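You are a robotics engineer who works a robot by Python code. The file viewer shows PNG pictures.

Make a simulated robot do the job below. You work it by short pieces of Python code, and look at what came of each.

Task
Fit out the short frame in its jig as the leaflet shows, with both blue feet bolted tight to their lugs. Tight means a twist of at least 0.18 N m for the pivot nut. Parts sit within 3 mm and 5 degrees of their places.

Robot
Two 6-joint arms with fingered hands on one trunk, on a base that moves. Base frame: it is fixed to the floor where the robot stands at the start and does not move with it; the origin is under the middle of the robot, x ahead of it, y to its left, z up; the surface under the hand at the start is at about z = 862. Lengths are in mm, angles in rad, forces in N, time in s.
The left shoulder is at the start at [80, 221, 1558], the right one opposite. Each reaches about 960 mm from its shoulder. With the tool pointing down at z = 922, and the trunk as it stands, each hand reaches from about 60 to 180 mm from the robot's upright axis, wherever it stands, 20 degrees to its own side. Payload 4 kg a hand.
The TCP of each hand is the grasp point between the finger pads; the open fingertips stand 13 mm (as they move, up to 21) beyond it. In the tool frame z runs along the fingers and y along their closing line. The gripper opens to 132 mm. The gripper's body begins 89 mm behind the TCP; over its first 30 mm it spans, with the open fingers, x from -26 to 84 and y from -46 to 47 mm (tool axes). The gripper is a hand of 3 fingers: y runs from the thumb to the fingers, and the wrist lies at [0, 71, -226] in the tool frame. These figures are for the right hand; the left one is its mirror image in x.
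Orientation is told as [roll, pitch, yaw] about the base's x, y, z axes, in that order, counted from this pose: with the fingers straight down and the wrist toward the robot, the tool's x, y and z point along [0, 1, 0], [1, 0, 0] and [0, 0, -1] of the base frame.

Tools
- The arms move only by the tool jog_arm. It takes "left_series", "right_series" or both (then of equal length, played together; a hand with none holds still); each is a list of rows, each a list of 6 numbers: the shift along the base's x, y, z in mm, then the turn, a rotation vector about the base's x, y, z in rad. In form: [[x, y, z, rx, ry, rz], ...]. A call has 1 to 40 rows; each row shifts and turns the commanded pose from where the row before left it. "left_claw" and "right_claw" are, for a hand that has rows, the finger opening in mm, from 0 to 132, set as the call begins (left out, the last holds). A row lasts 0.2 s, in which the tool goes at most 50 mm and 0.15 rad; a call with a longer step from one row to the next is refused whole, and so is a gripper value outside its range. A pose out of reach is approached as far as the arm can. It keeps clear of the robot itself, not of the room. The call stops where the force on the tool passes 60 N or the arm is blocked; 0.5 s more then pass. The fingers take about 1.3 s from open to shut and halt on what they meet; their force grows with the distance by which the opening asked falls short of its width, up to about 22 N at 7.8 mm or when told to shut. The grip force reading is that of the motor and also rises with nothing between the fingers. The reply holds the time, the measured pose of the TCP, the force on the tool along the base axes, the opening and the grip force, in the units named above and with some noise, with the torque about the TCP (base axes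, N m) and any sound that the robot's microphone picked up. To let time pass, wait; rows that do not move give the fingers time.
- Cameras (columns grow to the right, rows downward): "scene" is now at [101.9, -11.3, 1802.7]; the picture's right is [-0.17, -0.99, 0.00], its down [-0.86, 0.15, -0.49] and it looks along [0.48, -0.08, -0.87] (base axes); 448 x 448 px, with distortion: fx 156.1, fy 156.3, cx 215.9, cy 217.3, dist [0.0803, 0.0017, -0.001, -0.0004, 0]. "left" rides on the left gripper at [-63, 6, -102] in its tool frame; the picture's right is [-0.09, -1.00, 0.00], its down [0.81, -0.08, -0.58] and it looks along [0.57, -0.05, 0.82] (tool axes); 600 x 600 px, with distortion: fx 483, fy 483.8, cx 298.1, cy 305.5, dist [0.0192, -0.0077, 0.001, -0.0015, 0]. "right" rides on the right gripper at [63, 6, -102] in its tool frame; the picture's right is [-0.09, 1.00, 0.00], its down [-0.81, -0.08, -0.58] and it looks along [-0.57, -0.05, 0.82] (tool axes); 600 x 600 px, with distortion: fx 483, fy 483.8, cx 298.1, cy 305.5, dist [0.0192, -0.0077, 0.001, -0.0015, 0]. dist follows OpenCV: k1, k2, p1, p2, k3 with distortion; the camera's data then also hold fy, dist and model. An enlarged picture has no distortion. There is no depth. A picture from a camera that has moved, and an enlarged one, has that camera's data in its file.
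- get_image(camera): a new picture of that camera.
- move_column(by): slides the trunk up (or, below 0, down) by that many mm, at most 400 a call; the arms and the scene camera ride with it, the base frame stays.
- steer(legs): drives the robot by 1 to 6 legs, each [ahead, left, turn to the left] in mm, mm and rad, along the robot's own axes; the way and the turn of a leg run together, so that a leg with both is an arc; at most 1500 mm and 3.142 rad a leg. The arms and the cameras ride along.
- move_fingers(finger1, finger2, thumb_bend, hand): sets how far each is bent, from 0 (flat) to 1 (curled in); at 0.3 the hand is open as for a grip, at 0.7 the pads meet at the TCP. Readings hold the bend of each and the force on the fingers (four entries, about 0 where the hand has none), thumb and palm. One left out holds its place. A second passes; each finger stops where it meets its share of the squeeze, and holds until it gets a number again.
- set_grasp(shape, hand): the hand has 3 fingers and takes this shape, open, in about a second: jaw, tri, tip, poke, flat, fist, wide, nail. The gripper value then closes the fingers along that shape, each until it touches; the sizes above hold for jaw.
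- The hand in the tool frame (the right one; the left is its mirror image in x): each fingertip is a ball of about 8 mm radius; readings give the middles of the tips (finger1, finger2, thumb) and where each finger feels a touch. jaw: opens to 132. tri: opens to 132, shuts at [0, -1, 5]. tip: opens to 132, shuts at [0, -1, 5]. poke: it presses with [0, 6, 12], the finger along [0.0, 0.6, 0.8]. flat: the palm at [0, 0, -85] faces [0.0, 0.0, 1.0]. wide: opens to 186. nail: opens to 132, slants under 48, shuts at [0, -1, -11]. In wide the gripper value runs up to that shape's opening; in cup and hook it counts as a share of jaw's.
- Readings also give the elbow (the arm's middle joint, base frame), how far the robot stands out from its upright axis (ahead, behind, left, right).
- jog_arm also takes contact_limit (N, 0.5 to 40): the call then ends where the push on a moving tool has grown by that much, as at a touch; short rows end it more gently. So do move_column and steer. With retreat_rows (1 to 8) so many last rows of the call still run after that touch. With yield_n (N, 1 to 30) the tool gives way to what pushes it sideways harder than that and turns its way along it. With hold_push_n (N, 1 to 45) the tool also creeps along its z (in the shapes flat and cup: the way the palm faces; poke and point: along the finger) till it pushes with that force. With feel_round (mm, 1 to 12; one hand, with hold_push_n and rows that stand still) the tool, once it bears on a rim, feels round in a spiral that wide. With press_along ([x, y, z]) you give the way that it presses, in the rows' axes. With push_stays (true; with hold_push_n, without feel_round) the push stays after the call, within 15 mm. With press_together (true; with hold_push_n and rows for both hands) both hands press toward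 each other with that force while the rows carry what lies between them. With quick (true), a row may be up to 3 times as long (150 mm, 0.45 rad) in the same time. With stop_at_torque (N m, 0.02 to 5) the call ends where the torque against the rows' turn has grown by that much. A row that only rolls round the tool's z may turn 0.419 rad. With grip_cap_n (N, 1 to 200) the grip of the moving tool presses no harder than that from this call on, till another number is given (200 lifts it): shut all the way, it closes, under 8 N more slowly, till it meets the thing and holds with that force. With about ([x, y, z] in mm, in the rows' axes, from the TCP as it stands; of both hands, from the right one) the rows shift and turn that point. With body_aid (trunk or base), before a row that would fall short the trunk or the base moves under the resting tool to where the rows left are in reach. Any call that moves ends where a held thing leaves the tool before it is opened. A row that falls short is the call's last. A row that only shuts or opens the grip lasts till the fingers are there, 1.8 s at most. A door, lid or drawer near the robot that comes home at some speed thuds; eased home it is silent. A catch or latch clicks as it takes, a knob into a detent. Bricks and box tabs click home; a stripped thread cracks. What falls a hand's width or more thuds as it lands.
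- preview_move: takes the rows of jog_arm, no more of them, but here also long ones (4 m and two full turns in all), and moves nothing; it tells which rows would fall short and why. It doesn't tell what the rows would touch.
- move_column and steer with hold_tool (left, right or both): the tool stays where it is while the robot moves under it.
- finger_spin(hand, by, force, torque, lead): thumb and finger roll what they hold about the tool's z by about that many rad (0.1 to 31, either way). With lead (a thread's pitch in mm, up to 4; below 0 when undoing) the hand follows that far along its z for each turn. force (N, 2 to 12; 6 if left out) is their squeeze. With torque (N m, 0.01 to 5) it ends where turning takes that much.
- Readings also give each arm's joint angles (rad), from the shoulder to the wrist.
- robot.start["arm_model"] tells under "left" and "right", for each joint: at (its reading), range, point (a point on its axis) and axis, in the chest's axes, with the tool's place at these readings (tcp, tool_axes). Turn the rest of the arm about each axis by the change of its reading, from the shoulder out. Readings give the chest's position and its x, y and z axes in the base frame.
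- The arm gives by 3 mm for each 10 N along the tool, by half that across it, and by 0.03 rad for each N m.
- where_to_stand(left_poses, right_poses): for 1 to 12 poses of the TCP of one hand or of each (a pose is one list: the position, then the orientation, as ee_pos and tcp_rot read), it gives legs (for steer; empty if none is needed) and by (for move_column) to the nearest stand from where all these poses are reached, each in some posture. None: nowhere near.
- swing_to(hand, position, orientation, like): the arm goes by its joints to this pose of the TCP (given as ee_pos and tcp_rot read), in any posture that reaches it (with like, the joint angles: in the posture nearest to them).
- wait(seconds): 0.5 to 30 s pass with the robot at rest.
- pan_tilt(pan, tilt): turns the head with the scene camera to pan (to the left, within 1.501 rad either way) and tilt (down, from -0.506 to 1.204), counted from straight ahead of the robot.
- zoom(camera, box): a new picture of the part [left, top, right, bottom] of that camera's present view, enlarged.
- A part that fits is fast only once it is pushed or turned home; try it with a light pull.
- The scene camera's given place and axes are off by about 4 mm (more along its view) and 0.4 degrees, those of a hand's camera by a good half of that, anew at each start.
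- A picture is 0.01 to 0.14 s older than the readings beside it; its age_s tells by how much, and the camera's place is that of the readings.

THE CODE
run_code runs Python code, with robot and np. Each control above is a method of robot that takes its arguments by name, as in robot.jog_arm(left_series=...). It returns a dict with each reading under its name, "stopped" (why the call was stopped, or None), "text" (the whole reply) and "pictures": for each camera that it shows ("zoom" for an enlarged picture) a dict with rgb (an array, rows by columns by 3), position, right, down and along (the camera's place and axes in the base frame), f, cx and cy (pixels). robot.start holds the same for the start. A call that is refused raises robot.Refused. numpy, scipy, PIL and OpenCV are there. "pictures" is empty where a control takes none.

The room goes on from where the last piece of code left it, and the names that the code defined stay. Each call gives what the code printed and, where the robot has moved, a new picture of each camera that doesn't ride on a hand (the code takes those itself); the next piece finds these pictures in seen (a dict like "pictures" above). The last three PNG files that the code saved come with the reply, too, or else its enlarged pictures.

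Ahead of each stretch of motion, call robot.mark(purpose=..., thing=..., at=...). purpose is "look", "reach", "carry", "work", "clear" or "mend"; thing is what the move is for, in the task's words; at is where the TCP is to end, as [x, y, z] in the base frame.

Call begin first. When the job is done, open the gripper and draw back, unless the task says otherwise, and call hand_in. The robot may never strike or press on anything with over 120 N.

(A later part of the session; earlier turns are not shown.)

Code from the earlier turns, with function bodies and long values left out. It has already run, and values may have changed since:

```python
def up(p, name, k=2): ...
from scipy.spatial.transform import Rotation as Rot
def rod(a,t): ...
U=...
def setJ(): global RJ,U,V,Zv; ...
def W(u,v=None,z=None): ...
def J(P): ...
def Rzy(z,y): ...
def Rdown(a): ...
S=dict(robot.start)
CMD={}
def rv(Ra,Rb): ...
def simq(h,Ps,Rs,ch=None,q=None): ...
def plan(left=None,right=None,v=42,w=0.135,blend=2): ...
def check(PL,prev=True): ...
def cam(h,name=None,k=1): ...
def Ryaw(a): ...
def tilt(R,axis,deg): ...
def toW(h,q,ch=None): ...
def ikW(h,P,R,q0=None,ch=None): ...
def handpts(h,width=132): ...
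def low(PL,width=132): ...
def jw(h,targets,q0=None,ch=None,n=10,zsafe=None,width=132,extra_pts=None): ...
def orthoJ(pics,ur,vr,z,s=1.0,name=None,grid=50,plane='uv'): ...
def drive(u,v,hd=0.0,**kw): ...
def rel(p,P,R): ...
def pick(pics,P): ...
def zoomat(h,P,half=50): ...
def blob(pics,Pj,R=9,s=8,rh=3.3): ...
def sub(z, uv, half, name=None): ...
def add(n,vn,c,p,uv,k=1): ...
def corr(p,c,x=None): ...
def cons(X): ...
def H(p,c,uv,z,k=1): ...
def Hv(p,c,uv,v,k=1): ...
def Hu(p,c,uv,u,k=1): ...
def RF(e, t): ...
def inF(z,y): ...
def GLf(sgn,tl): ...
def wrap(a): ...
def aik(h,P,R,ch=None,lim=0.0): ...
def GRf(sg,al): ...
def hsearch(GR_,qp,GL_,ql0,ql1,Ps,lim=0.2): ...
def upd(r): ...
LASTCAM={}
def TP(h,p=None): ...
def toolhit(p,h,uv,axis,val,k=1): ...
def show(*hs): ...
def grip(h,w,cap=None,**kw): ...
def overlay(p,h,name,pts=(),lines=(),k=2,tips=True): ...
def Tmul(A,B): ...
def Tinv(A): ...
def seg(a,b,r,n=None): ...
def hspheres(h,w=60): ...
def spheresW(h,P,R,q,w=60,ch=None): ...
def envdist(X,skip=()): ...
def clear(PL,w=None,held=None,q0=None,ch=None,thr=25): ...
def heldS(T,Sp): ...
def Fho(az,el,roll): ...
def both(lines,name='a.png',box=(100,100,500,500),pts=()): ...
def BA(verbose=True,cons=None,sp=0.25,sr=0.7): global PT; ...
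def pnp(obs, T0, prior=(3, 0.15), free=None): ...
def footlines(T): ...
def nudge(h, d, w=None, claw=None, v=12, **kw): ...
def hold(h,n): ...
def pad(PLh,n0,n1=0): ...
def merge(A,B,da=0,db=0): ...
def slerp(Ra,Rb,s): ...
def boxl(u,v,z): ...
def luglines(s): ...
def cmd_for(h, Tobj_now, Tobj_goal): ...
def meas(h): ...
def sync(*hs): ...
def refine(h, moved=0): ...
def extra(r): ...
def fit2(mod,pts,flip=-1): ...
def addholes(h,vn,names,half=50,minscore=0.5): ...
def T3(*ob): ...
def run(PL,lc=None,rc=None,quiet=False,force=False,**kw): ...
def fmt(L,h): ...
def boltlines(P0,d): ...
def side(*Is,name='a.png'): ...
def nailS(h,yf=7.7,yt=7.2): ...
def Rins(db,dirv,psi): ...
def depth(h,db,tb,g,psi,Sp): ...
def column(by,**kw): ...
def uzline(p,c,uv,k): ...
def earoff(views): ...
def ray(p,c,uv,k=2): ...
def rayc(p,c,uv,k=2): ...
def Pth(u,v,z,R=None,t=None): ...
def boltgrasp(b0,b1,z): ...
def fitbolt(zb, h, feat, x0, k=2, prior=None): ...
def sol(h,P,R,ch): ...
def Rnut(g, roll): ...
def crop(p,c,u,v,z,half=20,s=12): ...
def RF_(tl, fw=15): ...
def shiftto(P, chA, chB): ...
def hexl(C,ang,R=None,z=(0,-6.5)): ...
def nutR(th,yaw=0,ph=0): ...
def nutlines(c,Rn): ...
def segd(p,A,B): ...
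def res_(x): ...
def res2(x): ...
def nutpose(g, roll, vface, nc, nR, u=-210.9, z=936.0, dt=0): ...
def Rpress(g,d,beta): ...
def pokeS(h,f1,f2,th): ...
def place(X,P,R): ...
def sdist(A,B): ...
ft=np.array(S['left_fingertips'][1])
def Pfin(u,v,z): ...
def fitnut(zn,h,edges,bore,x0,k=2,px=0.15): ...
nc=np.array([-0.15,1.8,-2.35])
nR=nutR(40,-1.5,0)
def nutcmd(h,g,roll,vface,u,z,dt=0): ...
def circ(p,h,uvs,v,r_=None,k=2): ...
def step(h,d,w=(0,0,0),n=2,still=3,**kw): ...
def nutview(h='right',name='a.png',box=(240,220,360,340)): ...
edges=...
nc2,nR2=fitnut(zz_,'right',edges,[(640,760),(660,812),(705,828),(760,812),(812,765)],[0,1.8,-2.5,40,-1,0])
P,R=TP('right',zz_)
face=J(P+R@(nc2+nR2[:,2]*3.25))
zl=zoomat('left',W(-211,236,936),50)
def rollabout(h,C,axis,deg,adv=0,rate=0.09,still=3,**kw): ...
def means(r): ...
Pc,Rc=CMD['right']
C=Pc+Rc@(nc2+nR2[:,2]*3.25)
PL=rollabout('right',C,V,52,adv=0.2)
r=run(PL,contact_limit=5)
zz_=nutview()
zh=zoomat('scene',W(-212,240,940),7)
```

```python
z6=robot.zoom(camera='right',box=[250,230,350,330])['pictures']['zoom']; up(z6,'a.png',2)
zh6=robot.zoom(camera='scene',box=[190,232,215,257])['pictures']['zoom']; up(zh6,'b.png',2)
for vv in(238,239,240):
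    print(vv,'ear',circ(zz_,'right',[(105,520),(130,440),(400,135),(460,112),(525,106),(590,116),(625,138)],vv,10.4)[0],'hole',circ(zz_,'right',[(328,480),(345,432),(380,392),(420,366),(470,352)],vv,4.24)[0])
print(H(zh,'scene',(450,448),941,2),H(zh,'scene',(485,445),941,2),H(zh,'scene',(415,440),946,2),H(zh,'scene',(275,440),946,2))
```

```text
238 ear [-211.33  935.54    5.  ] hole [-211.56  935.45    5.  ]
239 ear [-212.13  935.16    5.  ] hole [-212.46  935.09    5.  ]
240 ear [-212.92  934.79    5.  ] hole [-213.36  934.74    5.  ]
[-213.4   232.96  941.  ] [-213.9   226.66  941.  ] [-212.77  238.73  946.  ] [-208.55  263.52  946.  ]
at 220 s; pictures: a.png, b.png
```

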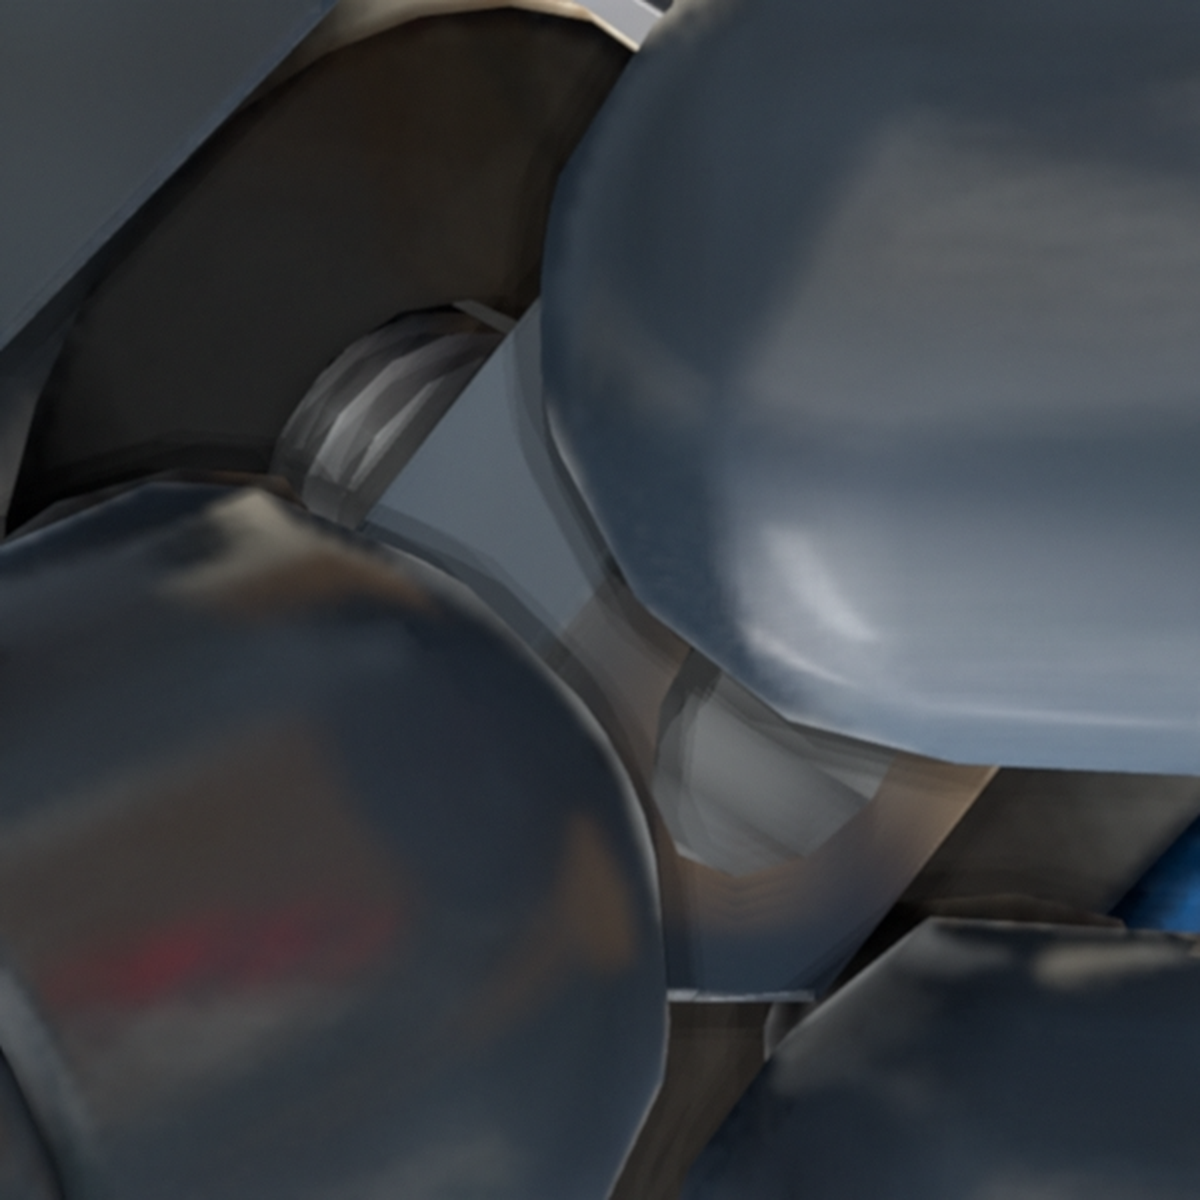

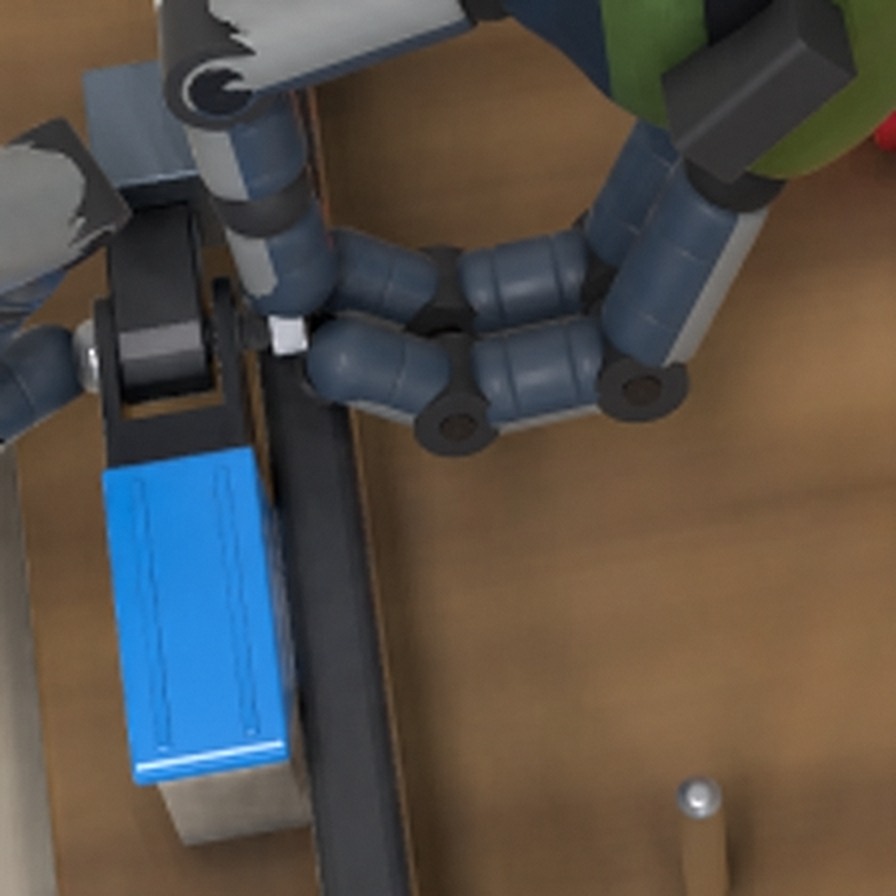

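```python
r=step('right',(0,-2.2,0),n=2,still=4); zz_=nutview(); print(S['right_fingertips'])
zh=zoomat('scene',W(-212,240,940),7); overlay(zh,'scene','b.png',k=2)
```

```text
left meanF [-0.25  1.81  0.05] fingers [0.0, 1.8, 0.0, 0.0, 0.0, 0.1] T [ 0.04  0.   -0.02]
right meanF [-0.12  1.92 -0.29] fingers [2.8, 2.8, 0.0, 0.0, 3.3, 0.1] T [-0.01  0.02  0.02]
  t 221.4 None
face [-211.01  231.88  935.17] [[6.1, 2.4, -2.7], [-7.4, 2.9, -4.0], [-0.5, -1.5, -8.5]]
[[12.0, 8.0, -10.7], [-11.4, 8.2, -11.3], [-0.3, -7.3, -14.1]]
at 221 s; pictures: scene, a.png, b.png
```

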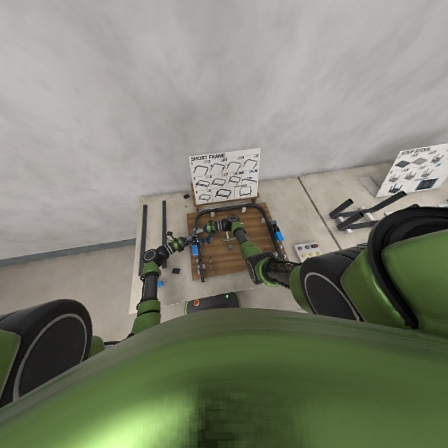

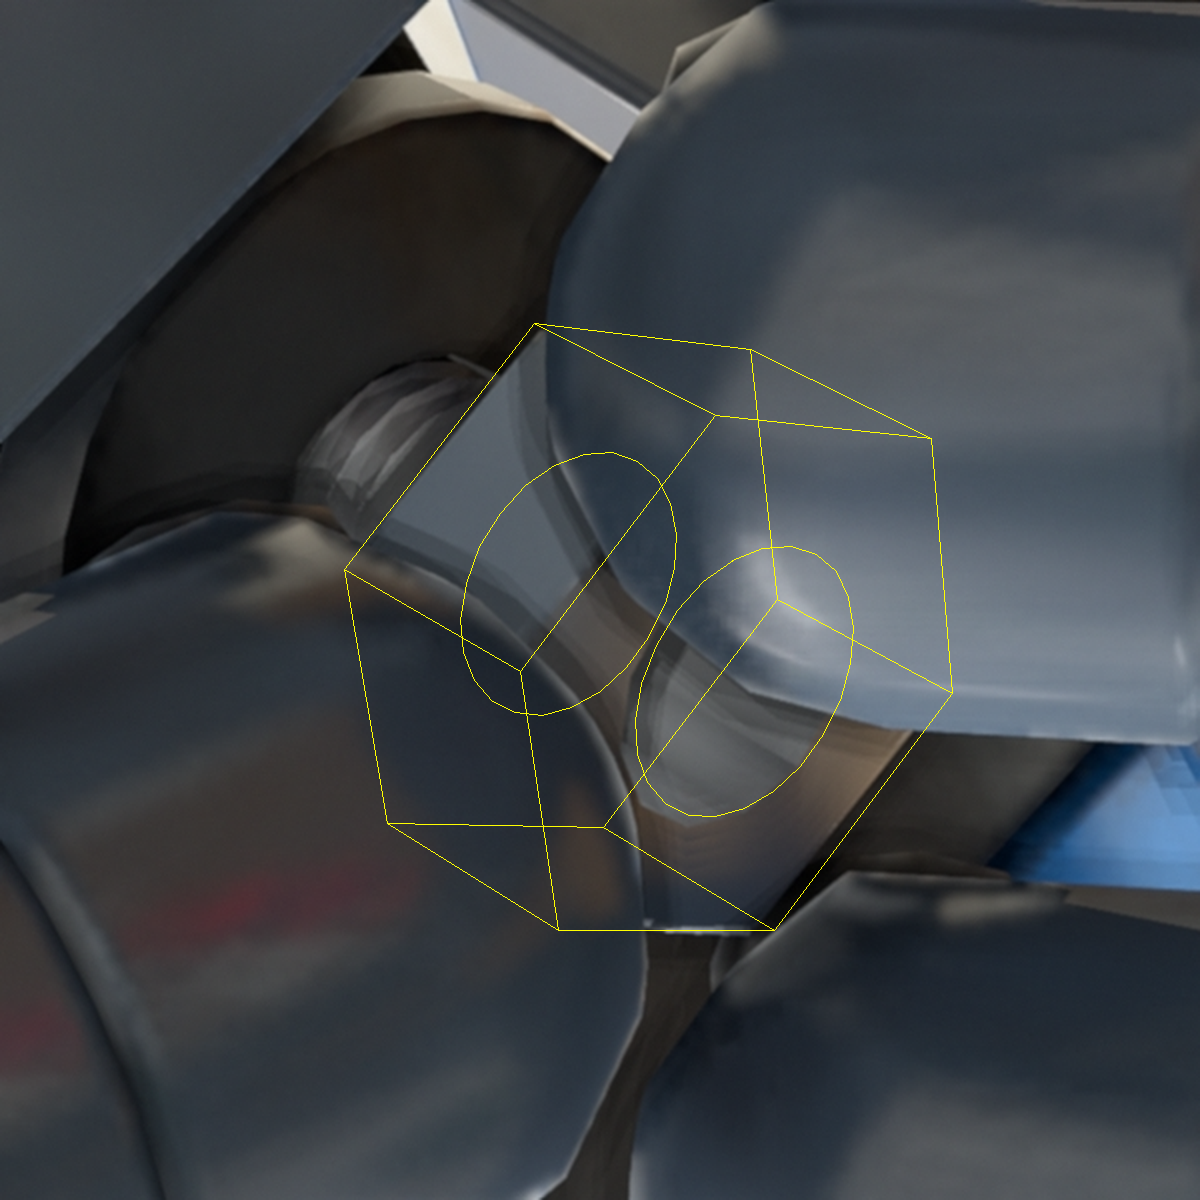

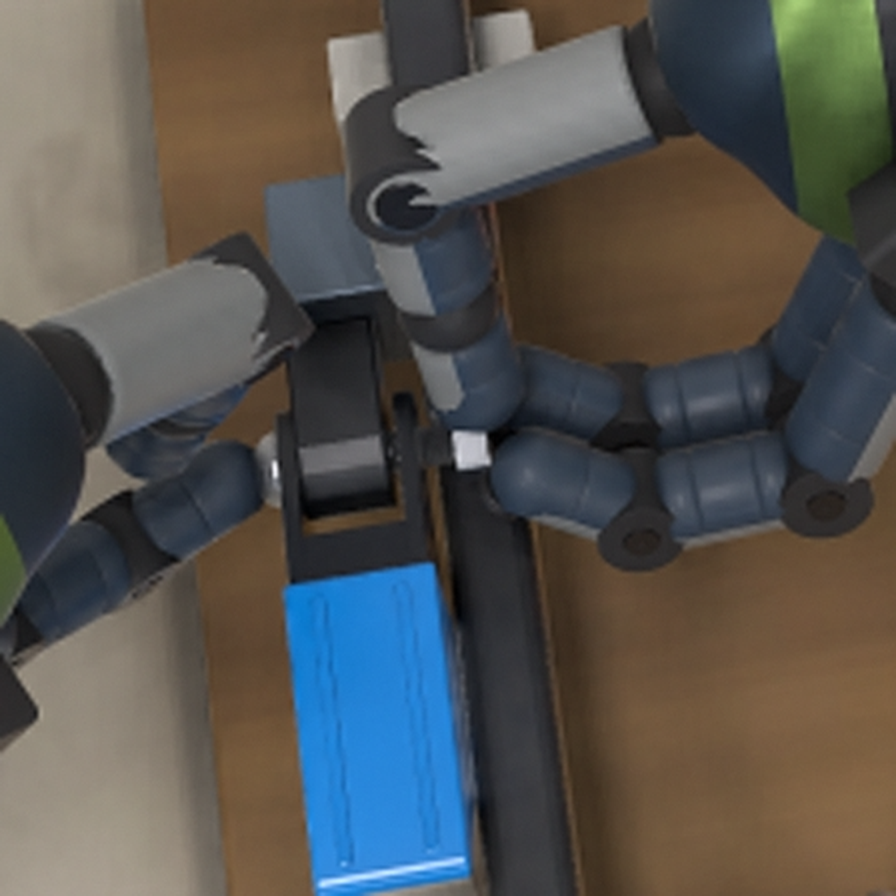

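```python
Pl,Rl=TP('left'); print('ball',J(Pl+Rl@np.array(S['left_fingertips'][1])),'head cam ball',H(zh,'scene',(228,473),935,2),'bolt head',H(zh,'scene',(268,468),936,2), 'cmd ball',J(CMD['left'][0]+CMD['left'][1]@ft),'y axis',Rl[:,1]@RJ)
def frompts(h,Ps,Rs=None):
    Pc,Rc=CMD[h]; Ps=[Pc]+list(Ps); Rs=[Rc]+(list(Rs) if Rs is not None else [Rc]*(len(Ps)-1))
    return {h:([np.r_[Ps[i+1]-Ps[i],rv(Rs[i],Rs[i+1])].tolist() for i in range(len(Ps)-1)],np.array(Ps),np.array(Rs))}
def orbitpts(C,axis,r_,a0,turns,per=16,spiral=4):
    out=[]
    for i in range(1,spiral+int(round(turns*per))+1):
        out.append(C+rod(axis,a0+2*np.pi*i/per)@Zv*r_*min(1,i/spiral if spiral else 1))
    return out
def gapview(name='b.png',g=1):
    zh=zoomat('scene',W(-212,g*240,940),7); up(zh,name,2); return zh
```

```text
ball [-212.13  272.64  933.26] head cam ball [-208.82  273.64  935.  ] bolt head [-209.48  266.31  936.  ] cmd ball [-210.94  271.8   935.74] y axis [-0.17  0.68 -0.71]
at 221 s; pictures: none, as the robot has not moved
```

```python
Pl,Rl=CMD['left']; CL=Pl+Zv*1.0-V*0.5; Pr,Rr_=CMD['right']
pts=orbitpts(CL,-V,5.5,np.pi*0.6,2)
A=frompts('left',pts+[pts[-1]]*3); B=frompts('right',[Pr+V*min(1.2,0.4*(i+1)) for i in range(len(pts)+3)])
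robot.mark(purpose='work',thing='bolt',at=CL.tolist())
r=run({**A,**B}); means(r); print(S['left_touch'],S['left_fingertips'])
zz_=nutview(); zh=gapview()
```

```text
left J [-196.16  259.07  959.25] err [-0.69  0.57  0.19] rot err [ 0.03 -0.06 -0.07] F [ 0.13  1.91 -1.6 ] T [ 0.02 -0.   -0.02] w 44.8 g 1.2 [0.1, 2.4, 0.0, 0.0, 0.1, 0.0] q [ 0.07 -0.26  1.54  1.64 -1.15  1.05]
right J [-211.13  232.06  935.31] err [-1.13 -1.01  0.05] rot err [-0.2   0.28  0.09] F [ 0.58 -1.32  1.1 ] T [-0.   -0.02  0.  ] w 0.2 g 5.3 [3.2, 5.0, 0.0, 0.0, 4.3, 0.1] q [-0.09  0.19  0.91  1.61 -1.49  1.51]
 t 229.7 stopped: None
   > left_mean force: [-0.33, 1.31, -1.45]
   > right_mean force: [-0.11, 0.01, 0.2]
left meanF [-0.1   1.35 -1.45] fingers [0.1, 2.4, 0.0, 0.0, 0.1, 0.0]
right meanF [-0.11  0.03  0.2 ] fingers [3.2, 5.0, 0.0, 0.0, 4.3, 0.1]
[None, [12.7, 27.1, 4.5], None] [[-12.2, 73.8, 5.8], [11.9, 33.2, 6.0], [-0.7, 20.2, -16.0]]
face [-211.21  232.35  935.49] [[8.1, 2.9, -2.8], [-6.9, 1.6, -3.1], [0.8, -2.2, -6.8]]
at 230 s; pictures: scene, a.png, b.png
```

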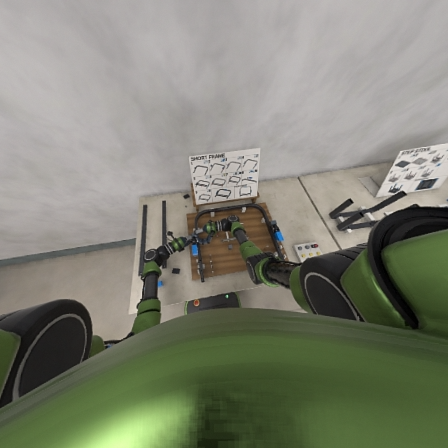

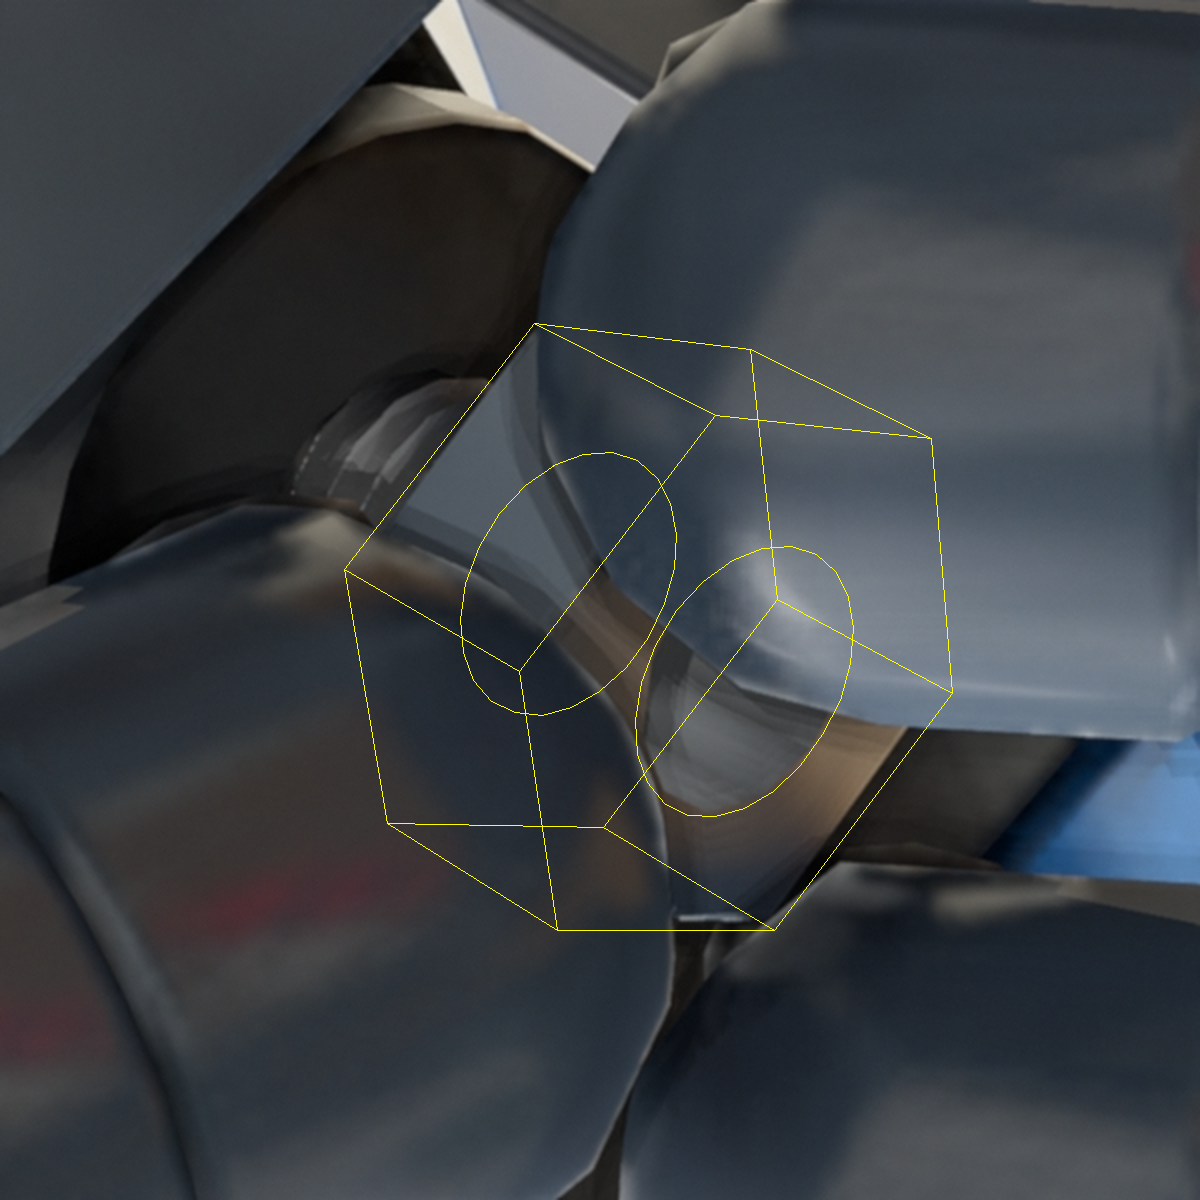

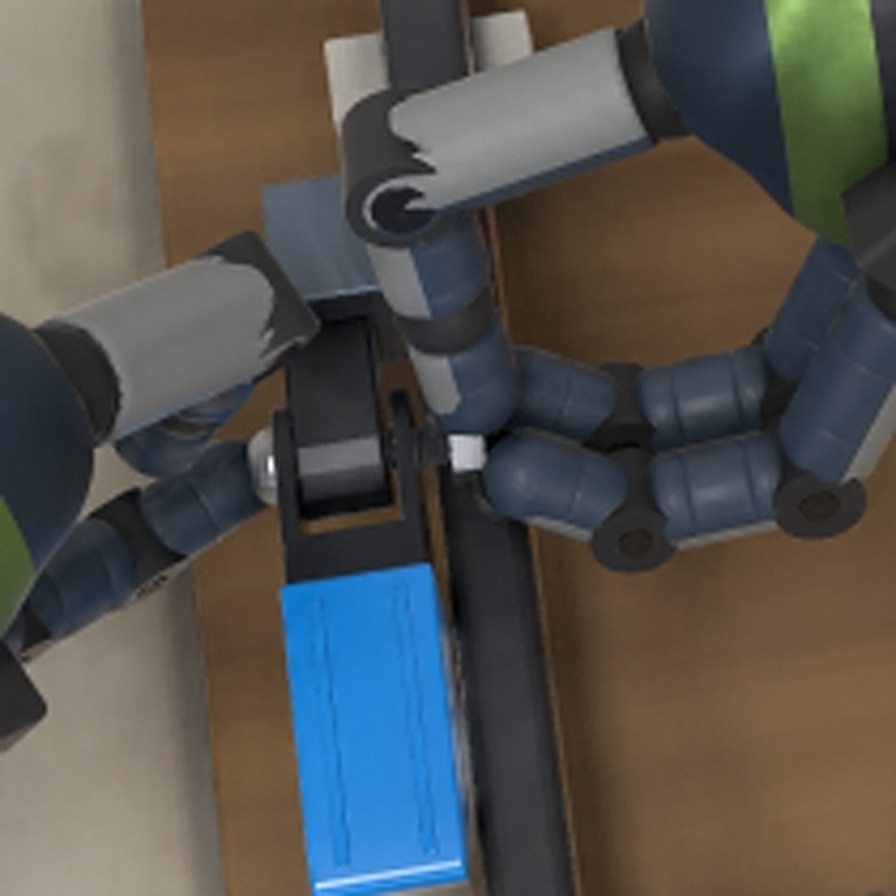

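```python
Rs_=Rzy([0,0.76,-0.65],[0,-0.65,-0.76])
Pc,Rc=CMD['right']
robot.mark(purpose='reach',thing='nut',at=W(-211,180,952).tolist())
r=upd(robot.jog_arm(right_series=[[0]*6]*2+[list(-V*1.5)+[0]*3]*2,right_claw=18,grip_cap_n=200)); CMD['right']=(Pc-V*3,Rc); show('right'); print(S['right_fingertips'])
zz_=nutview(box=(200,180,400,380)); zh=gapview()
Pc,Rc=CMD['right']
PL=plan(right=[(Pc-V*16+Zv*1,Rc),(W(-211,180,952),Rs_)],v=14,w=0.1,blend=1.5); check(PL)
XO=nailS('right',17,17)
for i in range(len(PL['right'][1])):
    D=envdist(place(XO,PL['right'][1][i],PL['right'][2][i])); print(i,{k:round(float(v),1) for k,v in D.items() if v<6})
```

```text
right J [-210.94  230.5   936.38] err [-0.56  0.91  0.91] rot err [-0.05  0.02 -0.13] F [0.02 0.1  0.3 ] T [0.02 0.03 0.  ] w 17.6 g 0.1 [0.0, 0.0, 0.0, 0.0, 0.0, 0.0] q [-0.08  0.19  0.91  1.61 -1.5   1.51]
 t 231.9 stopped: None
[[11.6, 18.5, -9.9], [-12.7, 17.1, -10.4], [0.1, -18.8, -12.3]]
face [-211.03  230.79  936.57] [[8.1, 2.9, -2.8], [-6.9, 1.6, -3.1], [0.8, -2.2, -6.8]]
right 7 rows; end q [ 0.05  0.03  1.19  1.55 -1.61  1.23] min margin 0.40@6 max err 0.000 dq 0.07
every row is in reach
right fingertips at the last pose, as now bent (base frame): [[660.0, 1.0, 945.0], [636.0, -2.0, 946.0], [644.0, 21.0, 974.0]]
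0 {'legL': 5.3, 'boxL': 4.3, 'earL': 3.6}
1 {'boxL': 4.4}
2 {}
3 {}
4 {}
5 {}
6 {}
7 {}
at 232 s; pictures: scene, a.png, b.png
```

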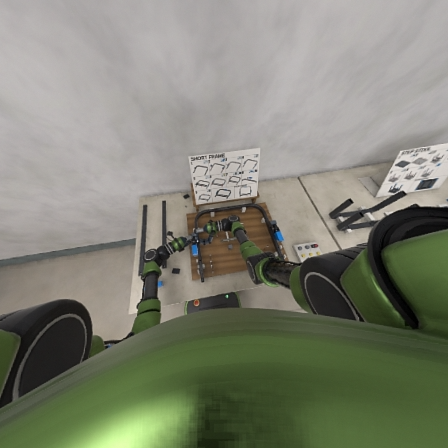

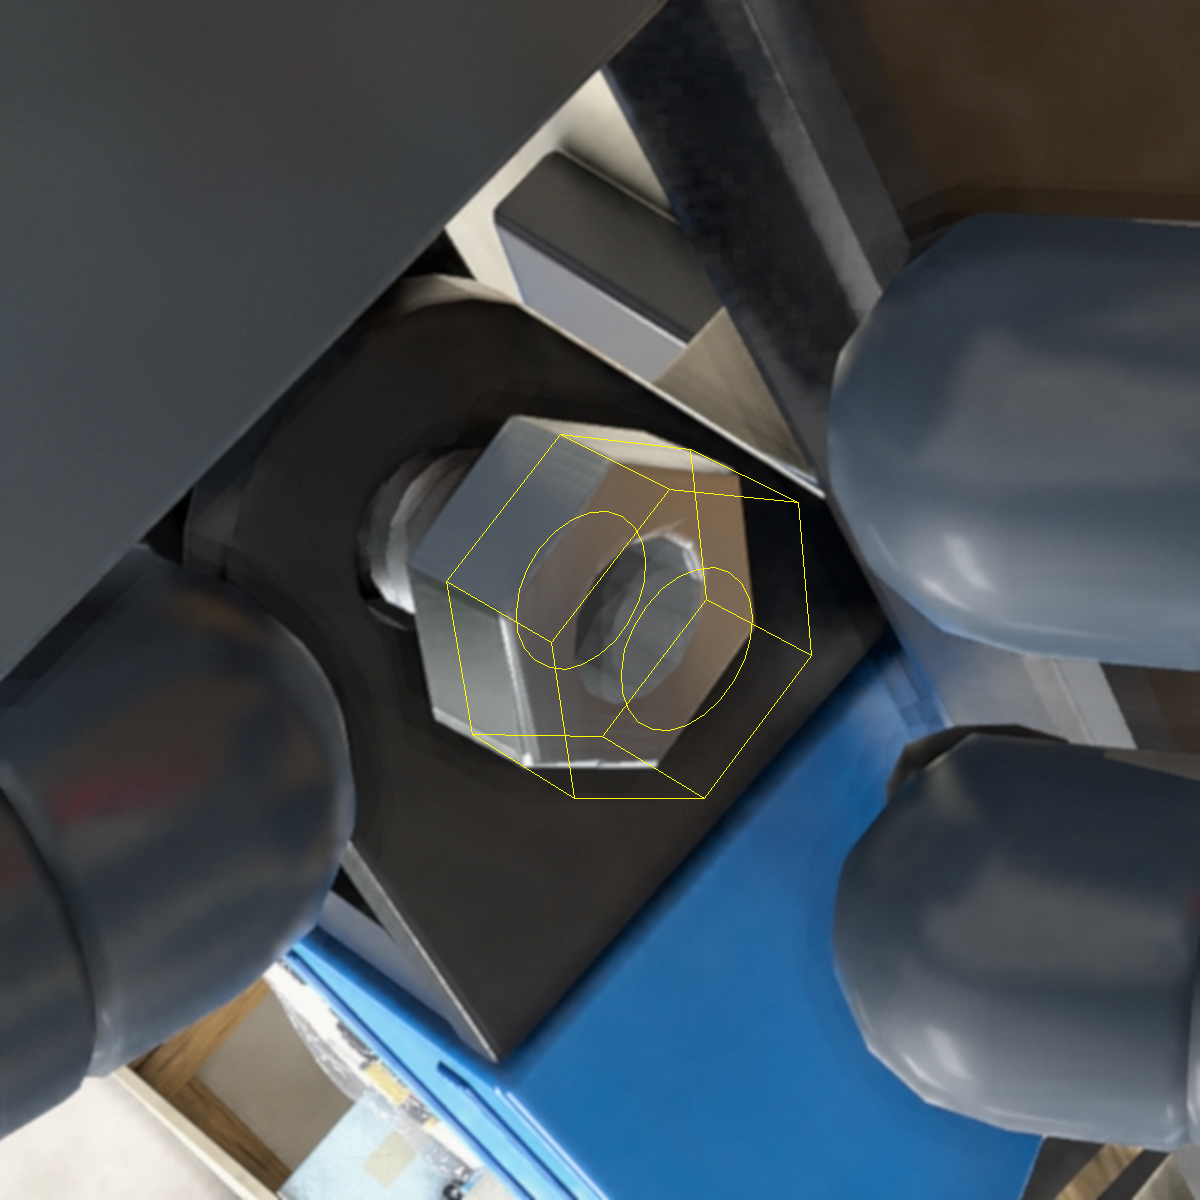

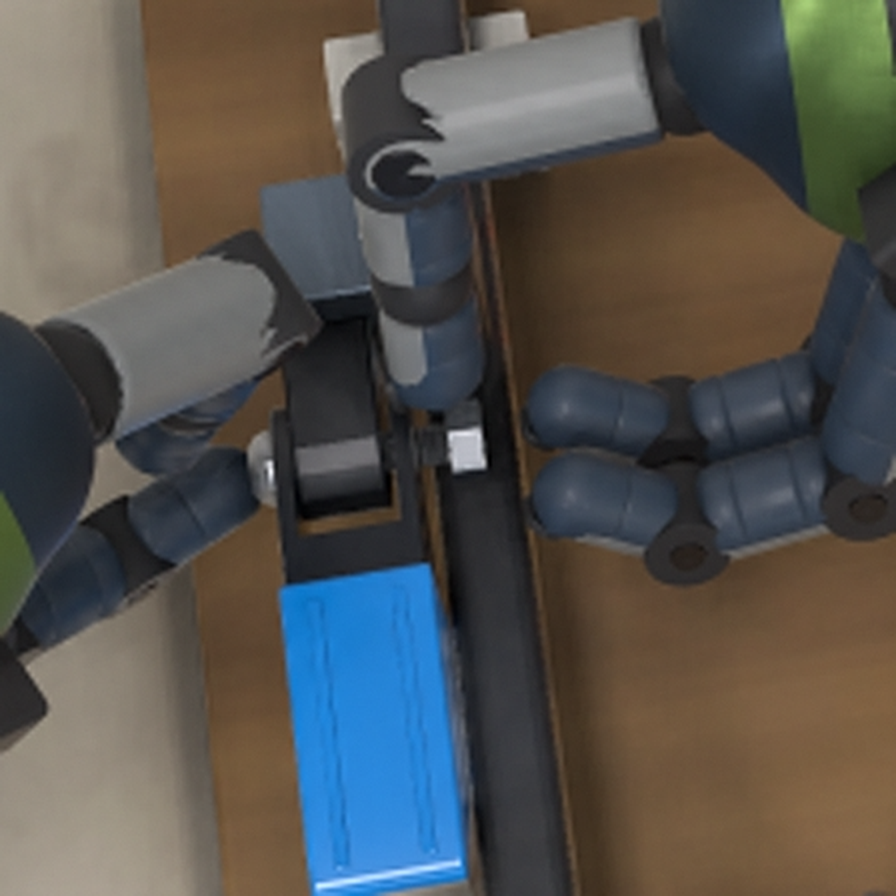

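```python
r=run(PL)
r=upd(robot.move_fingers(finger1=0.7,finger2=0.7,thumb_bend=0.0,hand='right')); print(S['right_bend'],S['right_fingertips'])
r=upd(robot.wait(seconds=0.5)); print(S['right_bend'],S['right_fingertips'],S['right_finger forces']); means(r)
pr=cam('right'); overlay(pr,'right','a.png',k=2)
zh=zoomat('scene',W(-212,200,950),20); up(zh,'b.png',2)
```

```text
right J [-211.99  179.75  952.32] err [-0.99 -0.25  0.32] rot err [ 0.02  0.23 -0.01] F [-0.71  0.02  0.2 ] T [ 0.05 -0.01  0.03] w 17.6 g 0.0 [0.0, 0.0, 0.1, 0.0, 0.1, 0.1] q [ 0.04  0.03  1.2   1.55 -1.61  1.23]
 t 234.0 stopped: None
[0.74, 0.74, 0.42] [[11.6, 1.3, -0.8], [-11.8, 1.0, -1.7], [-0.2, -64.4, 1.1]]
[0.7, 0.7, 0.33] [[11.3, 7.3, 4.9], [-12.1, 7.9, 5.1], [0.8, -81.1, -1.7]] [0.1, 0.0, 0.1, 0.1, 0.1, 0.0]
left meanF [0.37 0.29 0.19] fingers [0.2, 0.7, 0.0, 0.0, 0.0, 0.0]
right meanF [-0.36 -0.22  0.66] fingers [0.1, 0.0, 0.1, 0.1, 0.1, 0.0]
at 236 s; pictures: scene, a.png, b.png
```

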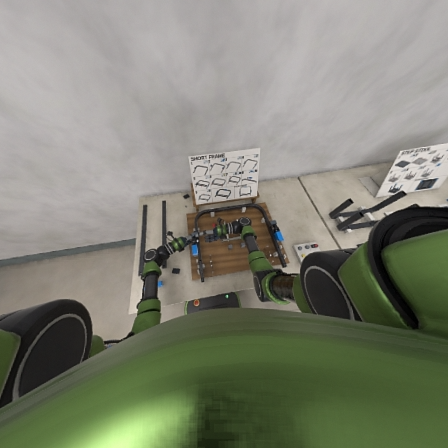

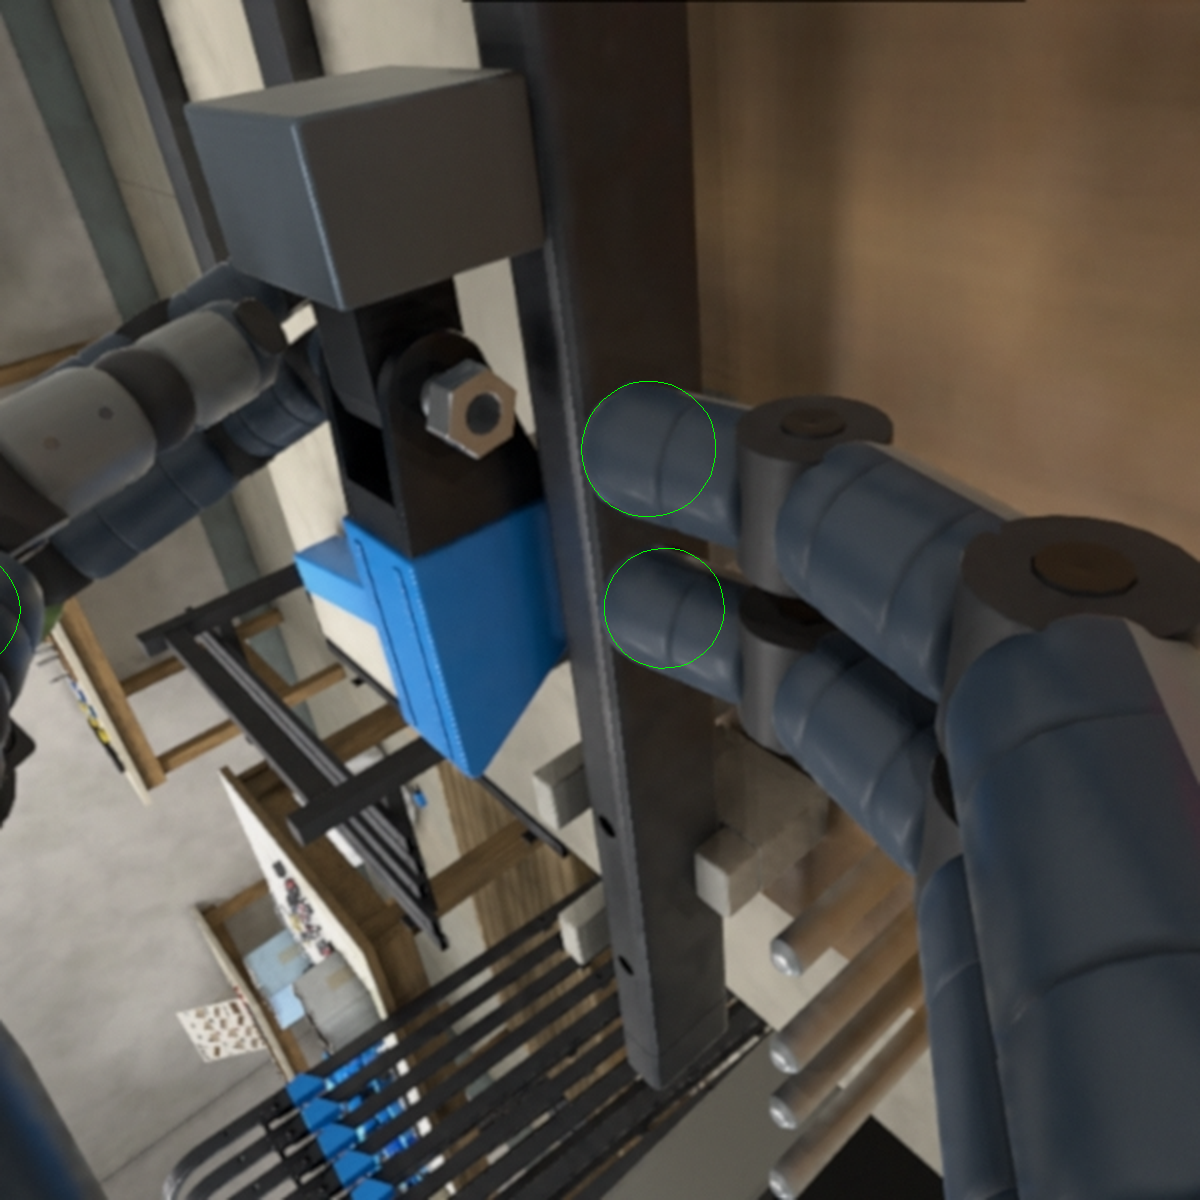

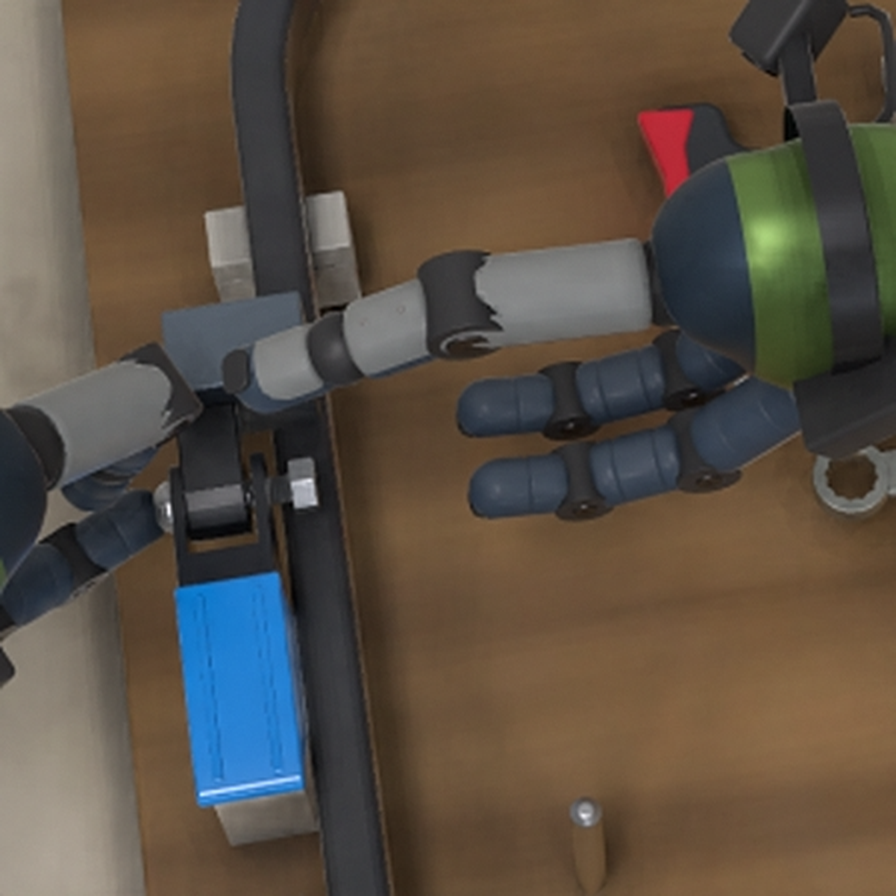

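```python
r=upd(robot.wait(seconds=1.0)); print(S['right_bend'],S['right_fingertips'],S['right_finger forces']); means(r); print(S['left_fingertips'],S['left_touch'])
pr=cam('right'); overlay(pr,'right','a.png',k=2)
zh=zoomat('scene',W(-212,200,950),20); up(zh,'b.png',2)
```

```text
[0.7, 0.7, 0.1] [[11.6, 7.8, 4.7], [-12.1, 7.9, 5.1], [0.3, -102.6, -14.3]] [0.0, 0.1, 0.1, 0.1, 0.0, 0.1]
left meanF [ 0.42  1.08 -1.19] fingers [0.0, 0.8, 0.1, 0.0, 0.1, 0.1]
right meanF [-0.11  0.04 -0.01] fingers [0.0, 0.1, 0.1, 0.1, 0.0, 0.1]
[[-12.2, 73.8, 5.8], [12.1, 33.6, 4.3], [-0.7, 20.2, -16.0]] [None, [13.7, 27.0, 4.9], None]
at 238 s; pictures: scene, a.png, b.png
```

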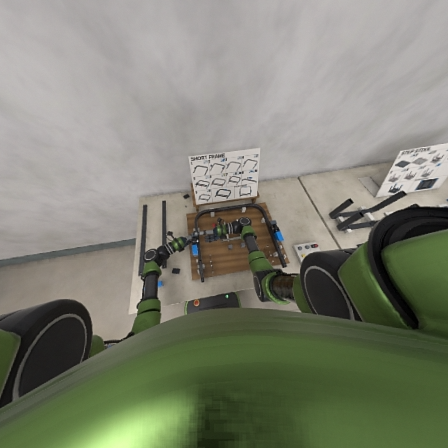

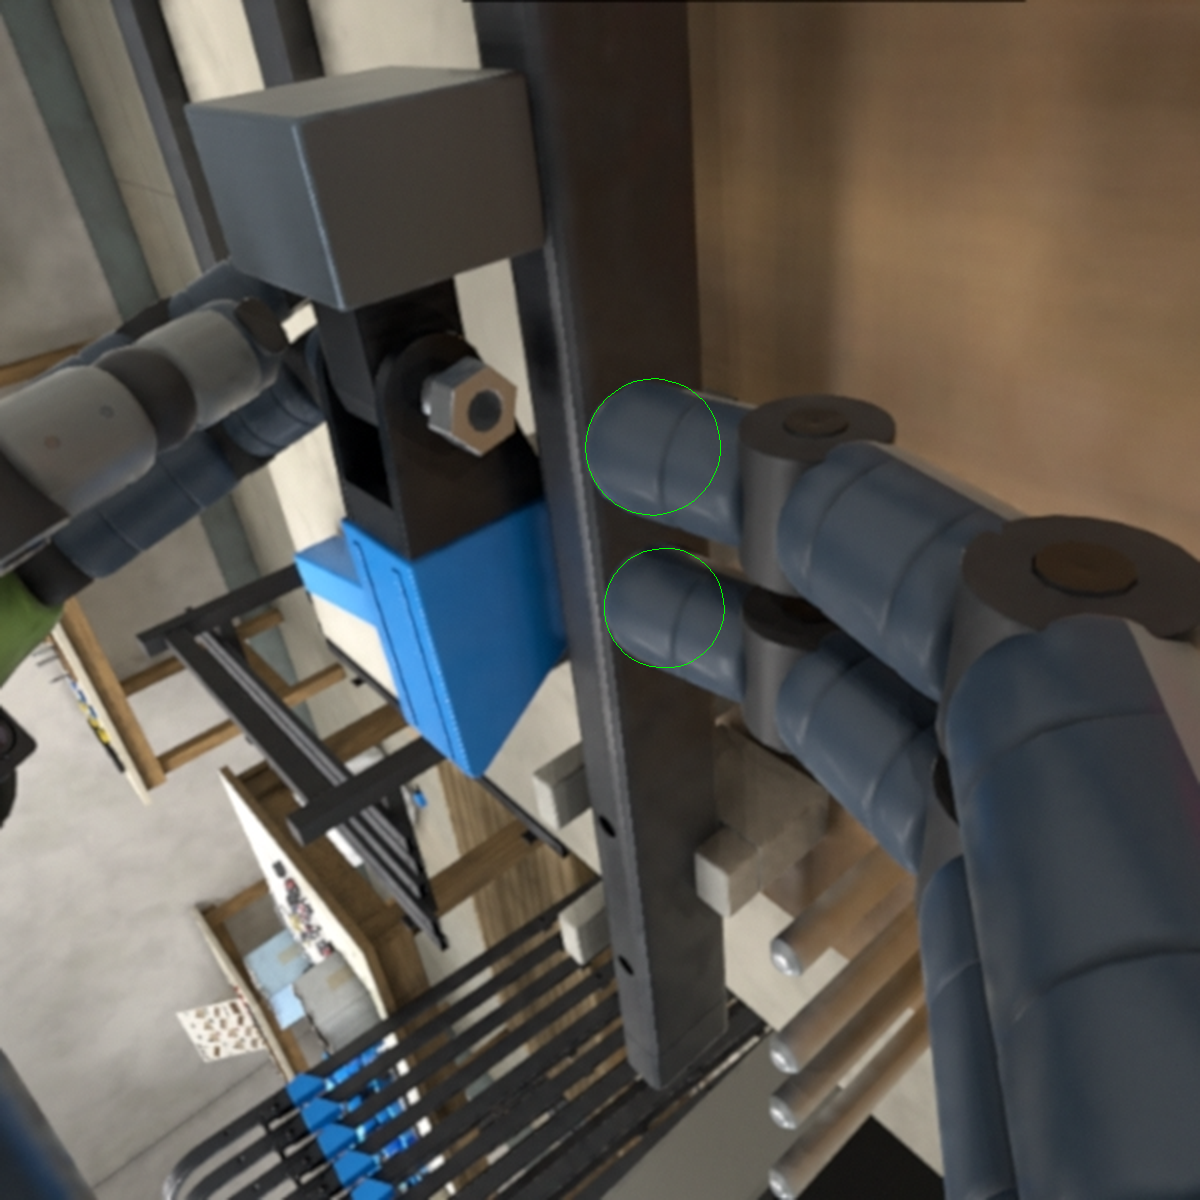

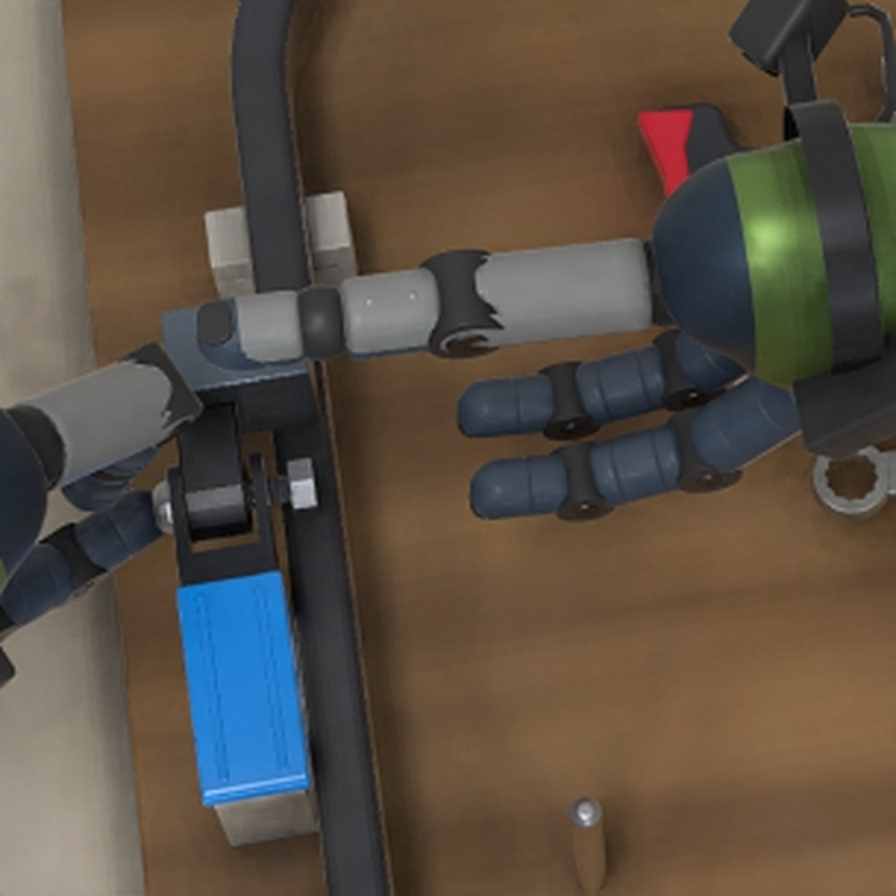

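```python
Rs_=tilt(Rdown(-90),U,12); tt=np.array([0.2,-105,-17.])
def Ptb(u,v,z): return W(u,v,z)-Rs_@tt
print(sol('right',Ptb(-211,230,949),Rs_,None))
Pl,Rl=CMD['left']
A=plan(left=[(Pl+Zv*4.5-V*1.0-U*1.0,Rl)],v=1,blend=0)
B=plan(right=[(Ptb(-214,224,985),slerp(CMD['right'][1],Rs_,0.7)),(Ptb(-214,228,960),Rs_)],v=22,w=0.1,blend=1.5)
PL=merge(A,B); check(PL)
for i in range(len(PL['right'][1])): print(J(PL['right'][1][i]+PL['right'][2][i]@tt),J(PL['right'][1][i]+PL['right'][2][i]@[0,8,5]))
```

```text
[[-0.1, -0.03, 1.48, -2.23, 1.42, -1.6, 'm0.59'], [-0.1, -0.03, 1.48, 0.92, -1.42, 1.54, 'm0.59']]
left 9 rows; end q [ 0.06 -0.26  1.54  1.64 -1.14  1.06] min margin 0.86@0 max err 0.000 dq 0.01
right 9 rows; end q [-0.09 -0.05  1.53  0.91 -1.44  1.57] min margin 0.41@0 max err 0.000 dq 0.09
every row is in reach
left fingertips at the last pose, as now bent (base frame): [[636.0, 149.0, 910.0], [627.0, 111.0, 934.0], [630.0, 118.0, 960.0]]
right fingertips at the last pose, as now bent (base frame): [[664.0, -37.0, 916.0], [640.0, -42.0, 916.0], [633.0, 64.0, 958.0]]
[-210.87  235.31 1042.76] [-211.35  178.59  942.59]
[-211.05  234.46 1040.85] [-211.53  174.95  942.3 ]
[-211.58  231.85 1035.17] [-212.01  164.86  941.54]
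[-212.17  228.37 1028.04] [-212.57  153.33  940.75]
[-212.77  224.33 1020.3 ] [-213.12  141.82  940.02]
[-213.37  219.67 1011.99] [-213.68  130.35  939.36]
[-213.83  217.24 1000.83] [-214.1   121.84  936.39]
[-213.96  221.33  983.42] [-214.2   120.64  927.61]
[-213.99  226.34  966.25] [-214.2   121.66  918.32]
[-214.  228.  960.] [-214.2   122.04  914.99]
at 238 s; pictures: scene
```

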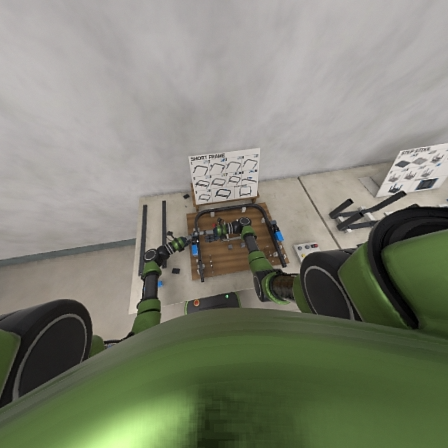

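```python
robot.mark(purpose='reach',thing='nut',at=Ptb(-214,228,960).tolist())
r=run(PL); print(S['right_bend'],S['right_fingertips'],S['left_fingertips'],S['left_touch'])
P,R=TP('right'); print('thumb',J(P+R@np.array(S['right_fingertips'][2])),J(CMD['right'][0]+Rs_@np.array(S['right_fingertips'][2])))
zh=gapview(); pl=cam('left'); up(pl,'a.png',2)
```

```text
left J [-197.76  259.17  964.39] err [-1.29  1.68  0.83] rot err [ 0.17 -0.01 -0.09] F [ 0.85  3.1  -1.7 ] T [ 0.1   0.01 -0.1 ] w 44.8 g 1.4 [0.0, 3.0, 0.0, 0.0, 0.0, 0.0] q [ 0.07 -0.27  1.56  1.63 -1.15  1.06]
right J [-215.4   128.49  921.7 ] err [-1.2  -0.34  0.16] rot err [-0.18 -0.13  0.23] F [0.21 0.06 0.  ] T [-0.01  0.    0.02] w 99.2 g 0.0 [0.0, 0.1, 0.0, 0.0, 0.0, 0.0] q [-0.1  -0.05  1.55  0.91 -1.45  1.57]
 t 240.5 stopped: None
[0.7, 0.7, 0.04] [[11.6, 7.8, 4.7], [-12.1, 7.9, 5.1], [-0.1, -104.3, -15.8]] [[-12.2, 73.8, 5.8], [11.9, 33.1, 4.9], [-0.7, 20.2, -16.0]] [None, [13.9, 29.6, 7.7], None]
thumb [-215.98  227.34  958.53] [-214.53  227.35  958.93]
at 240 s; pictures: scene, b.png, a.png
```

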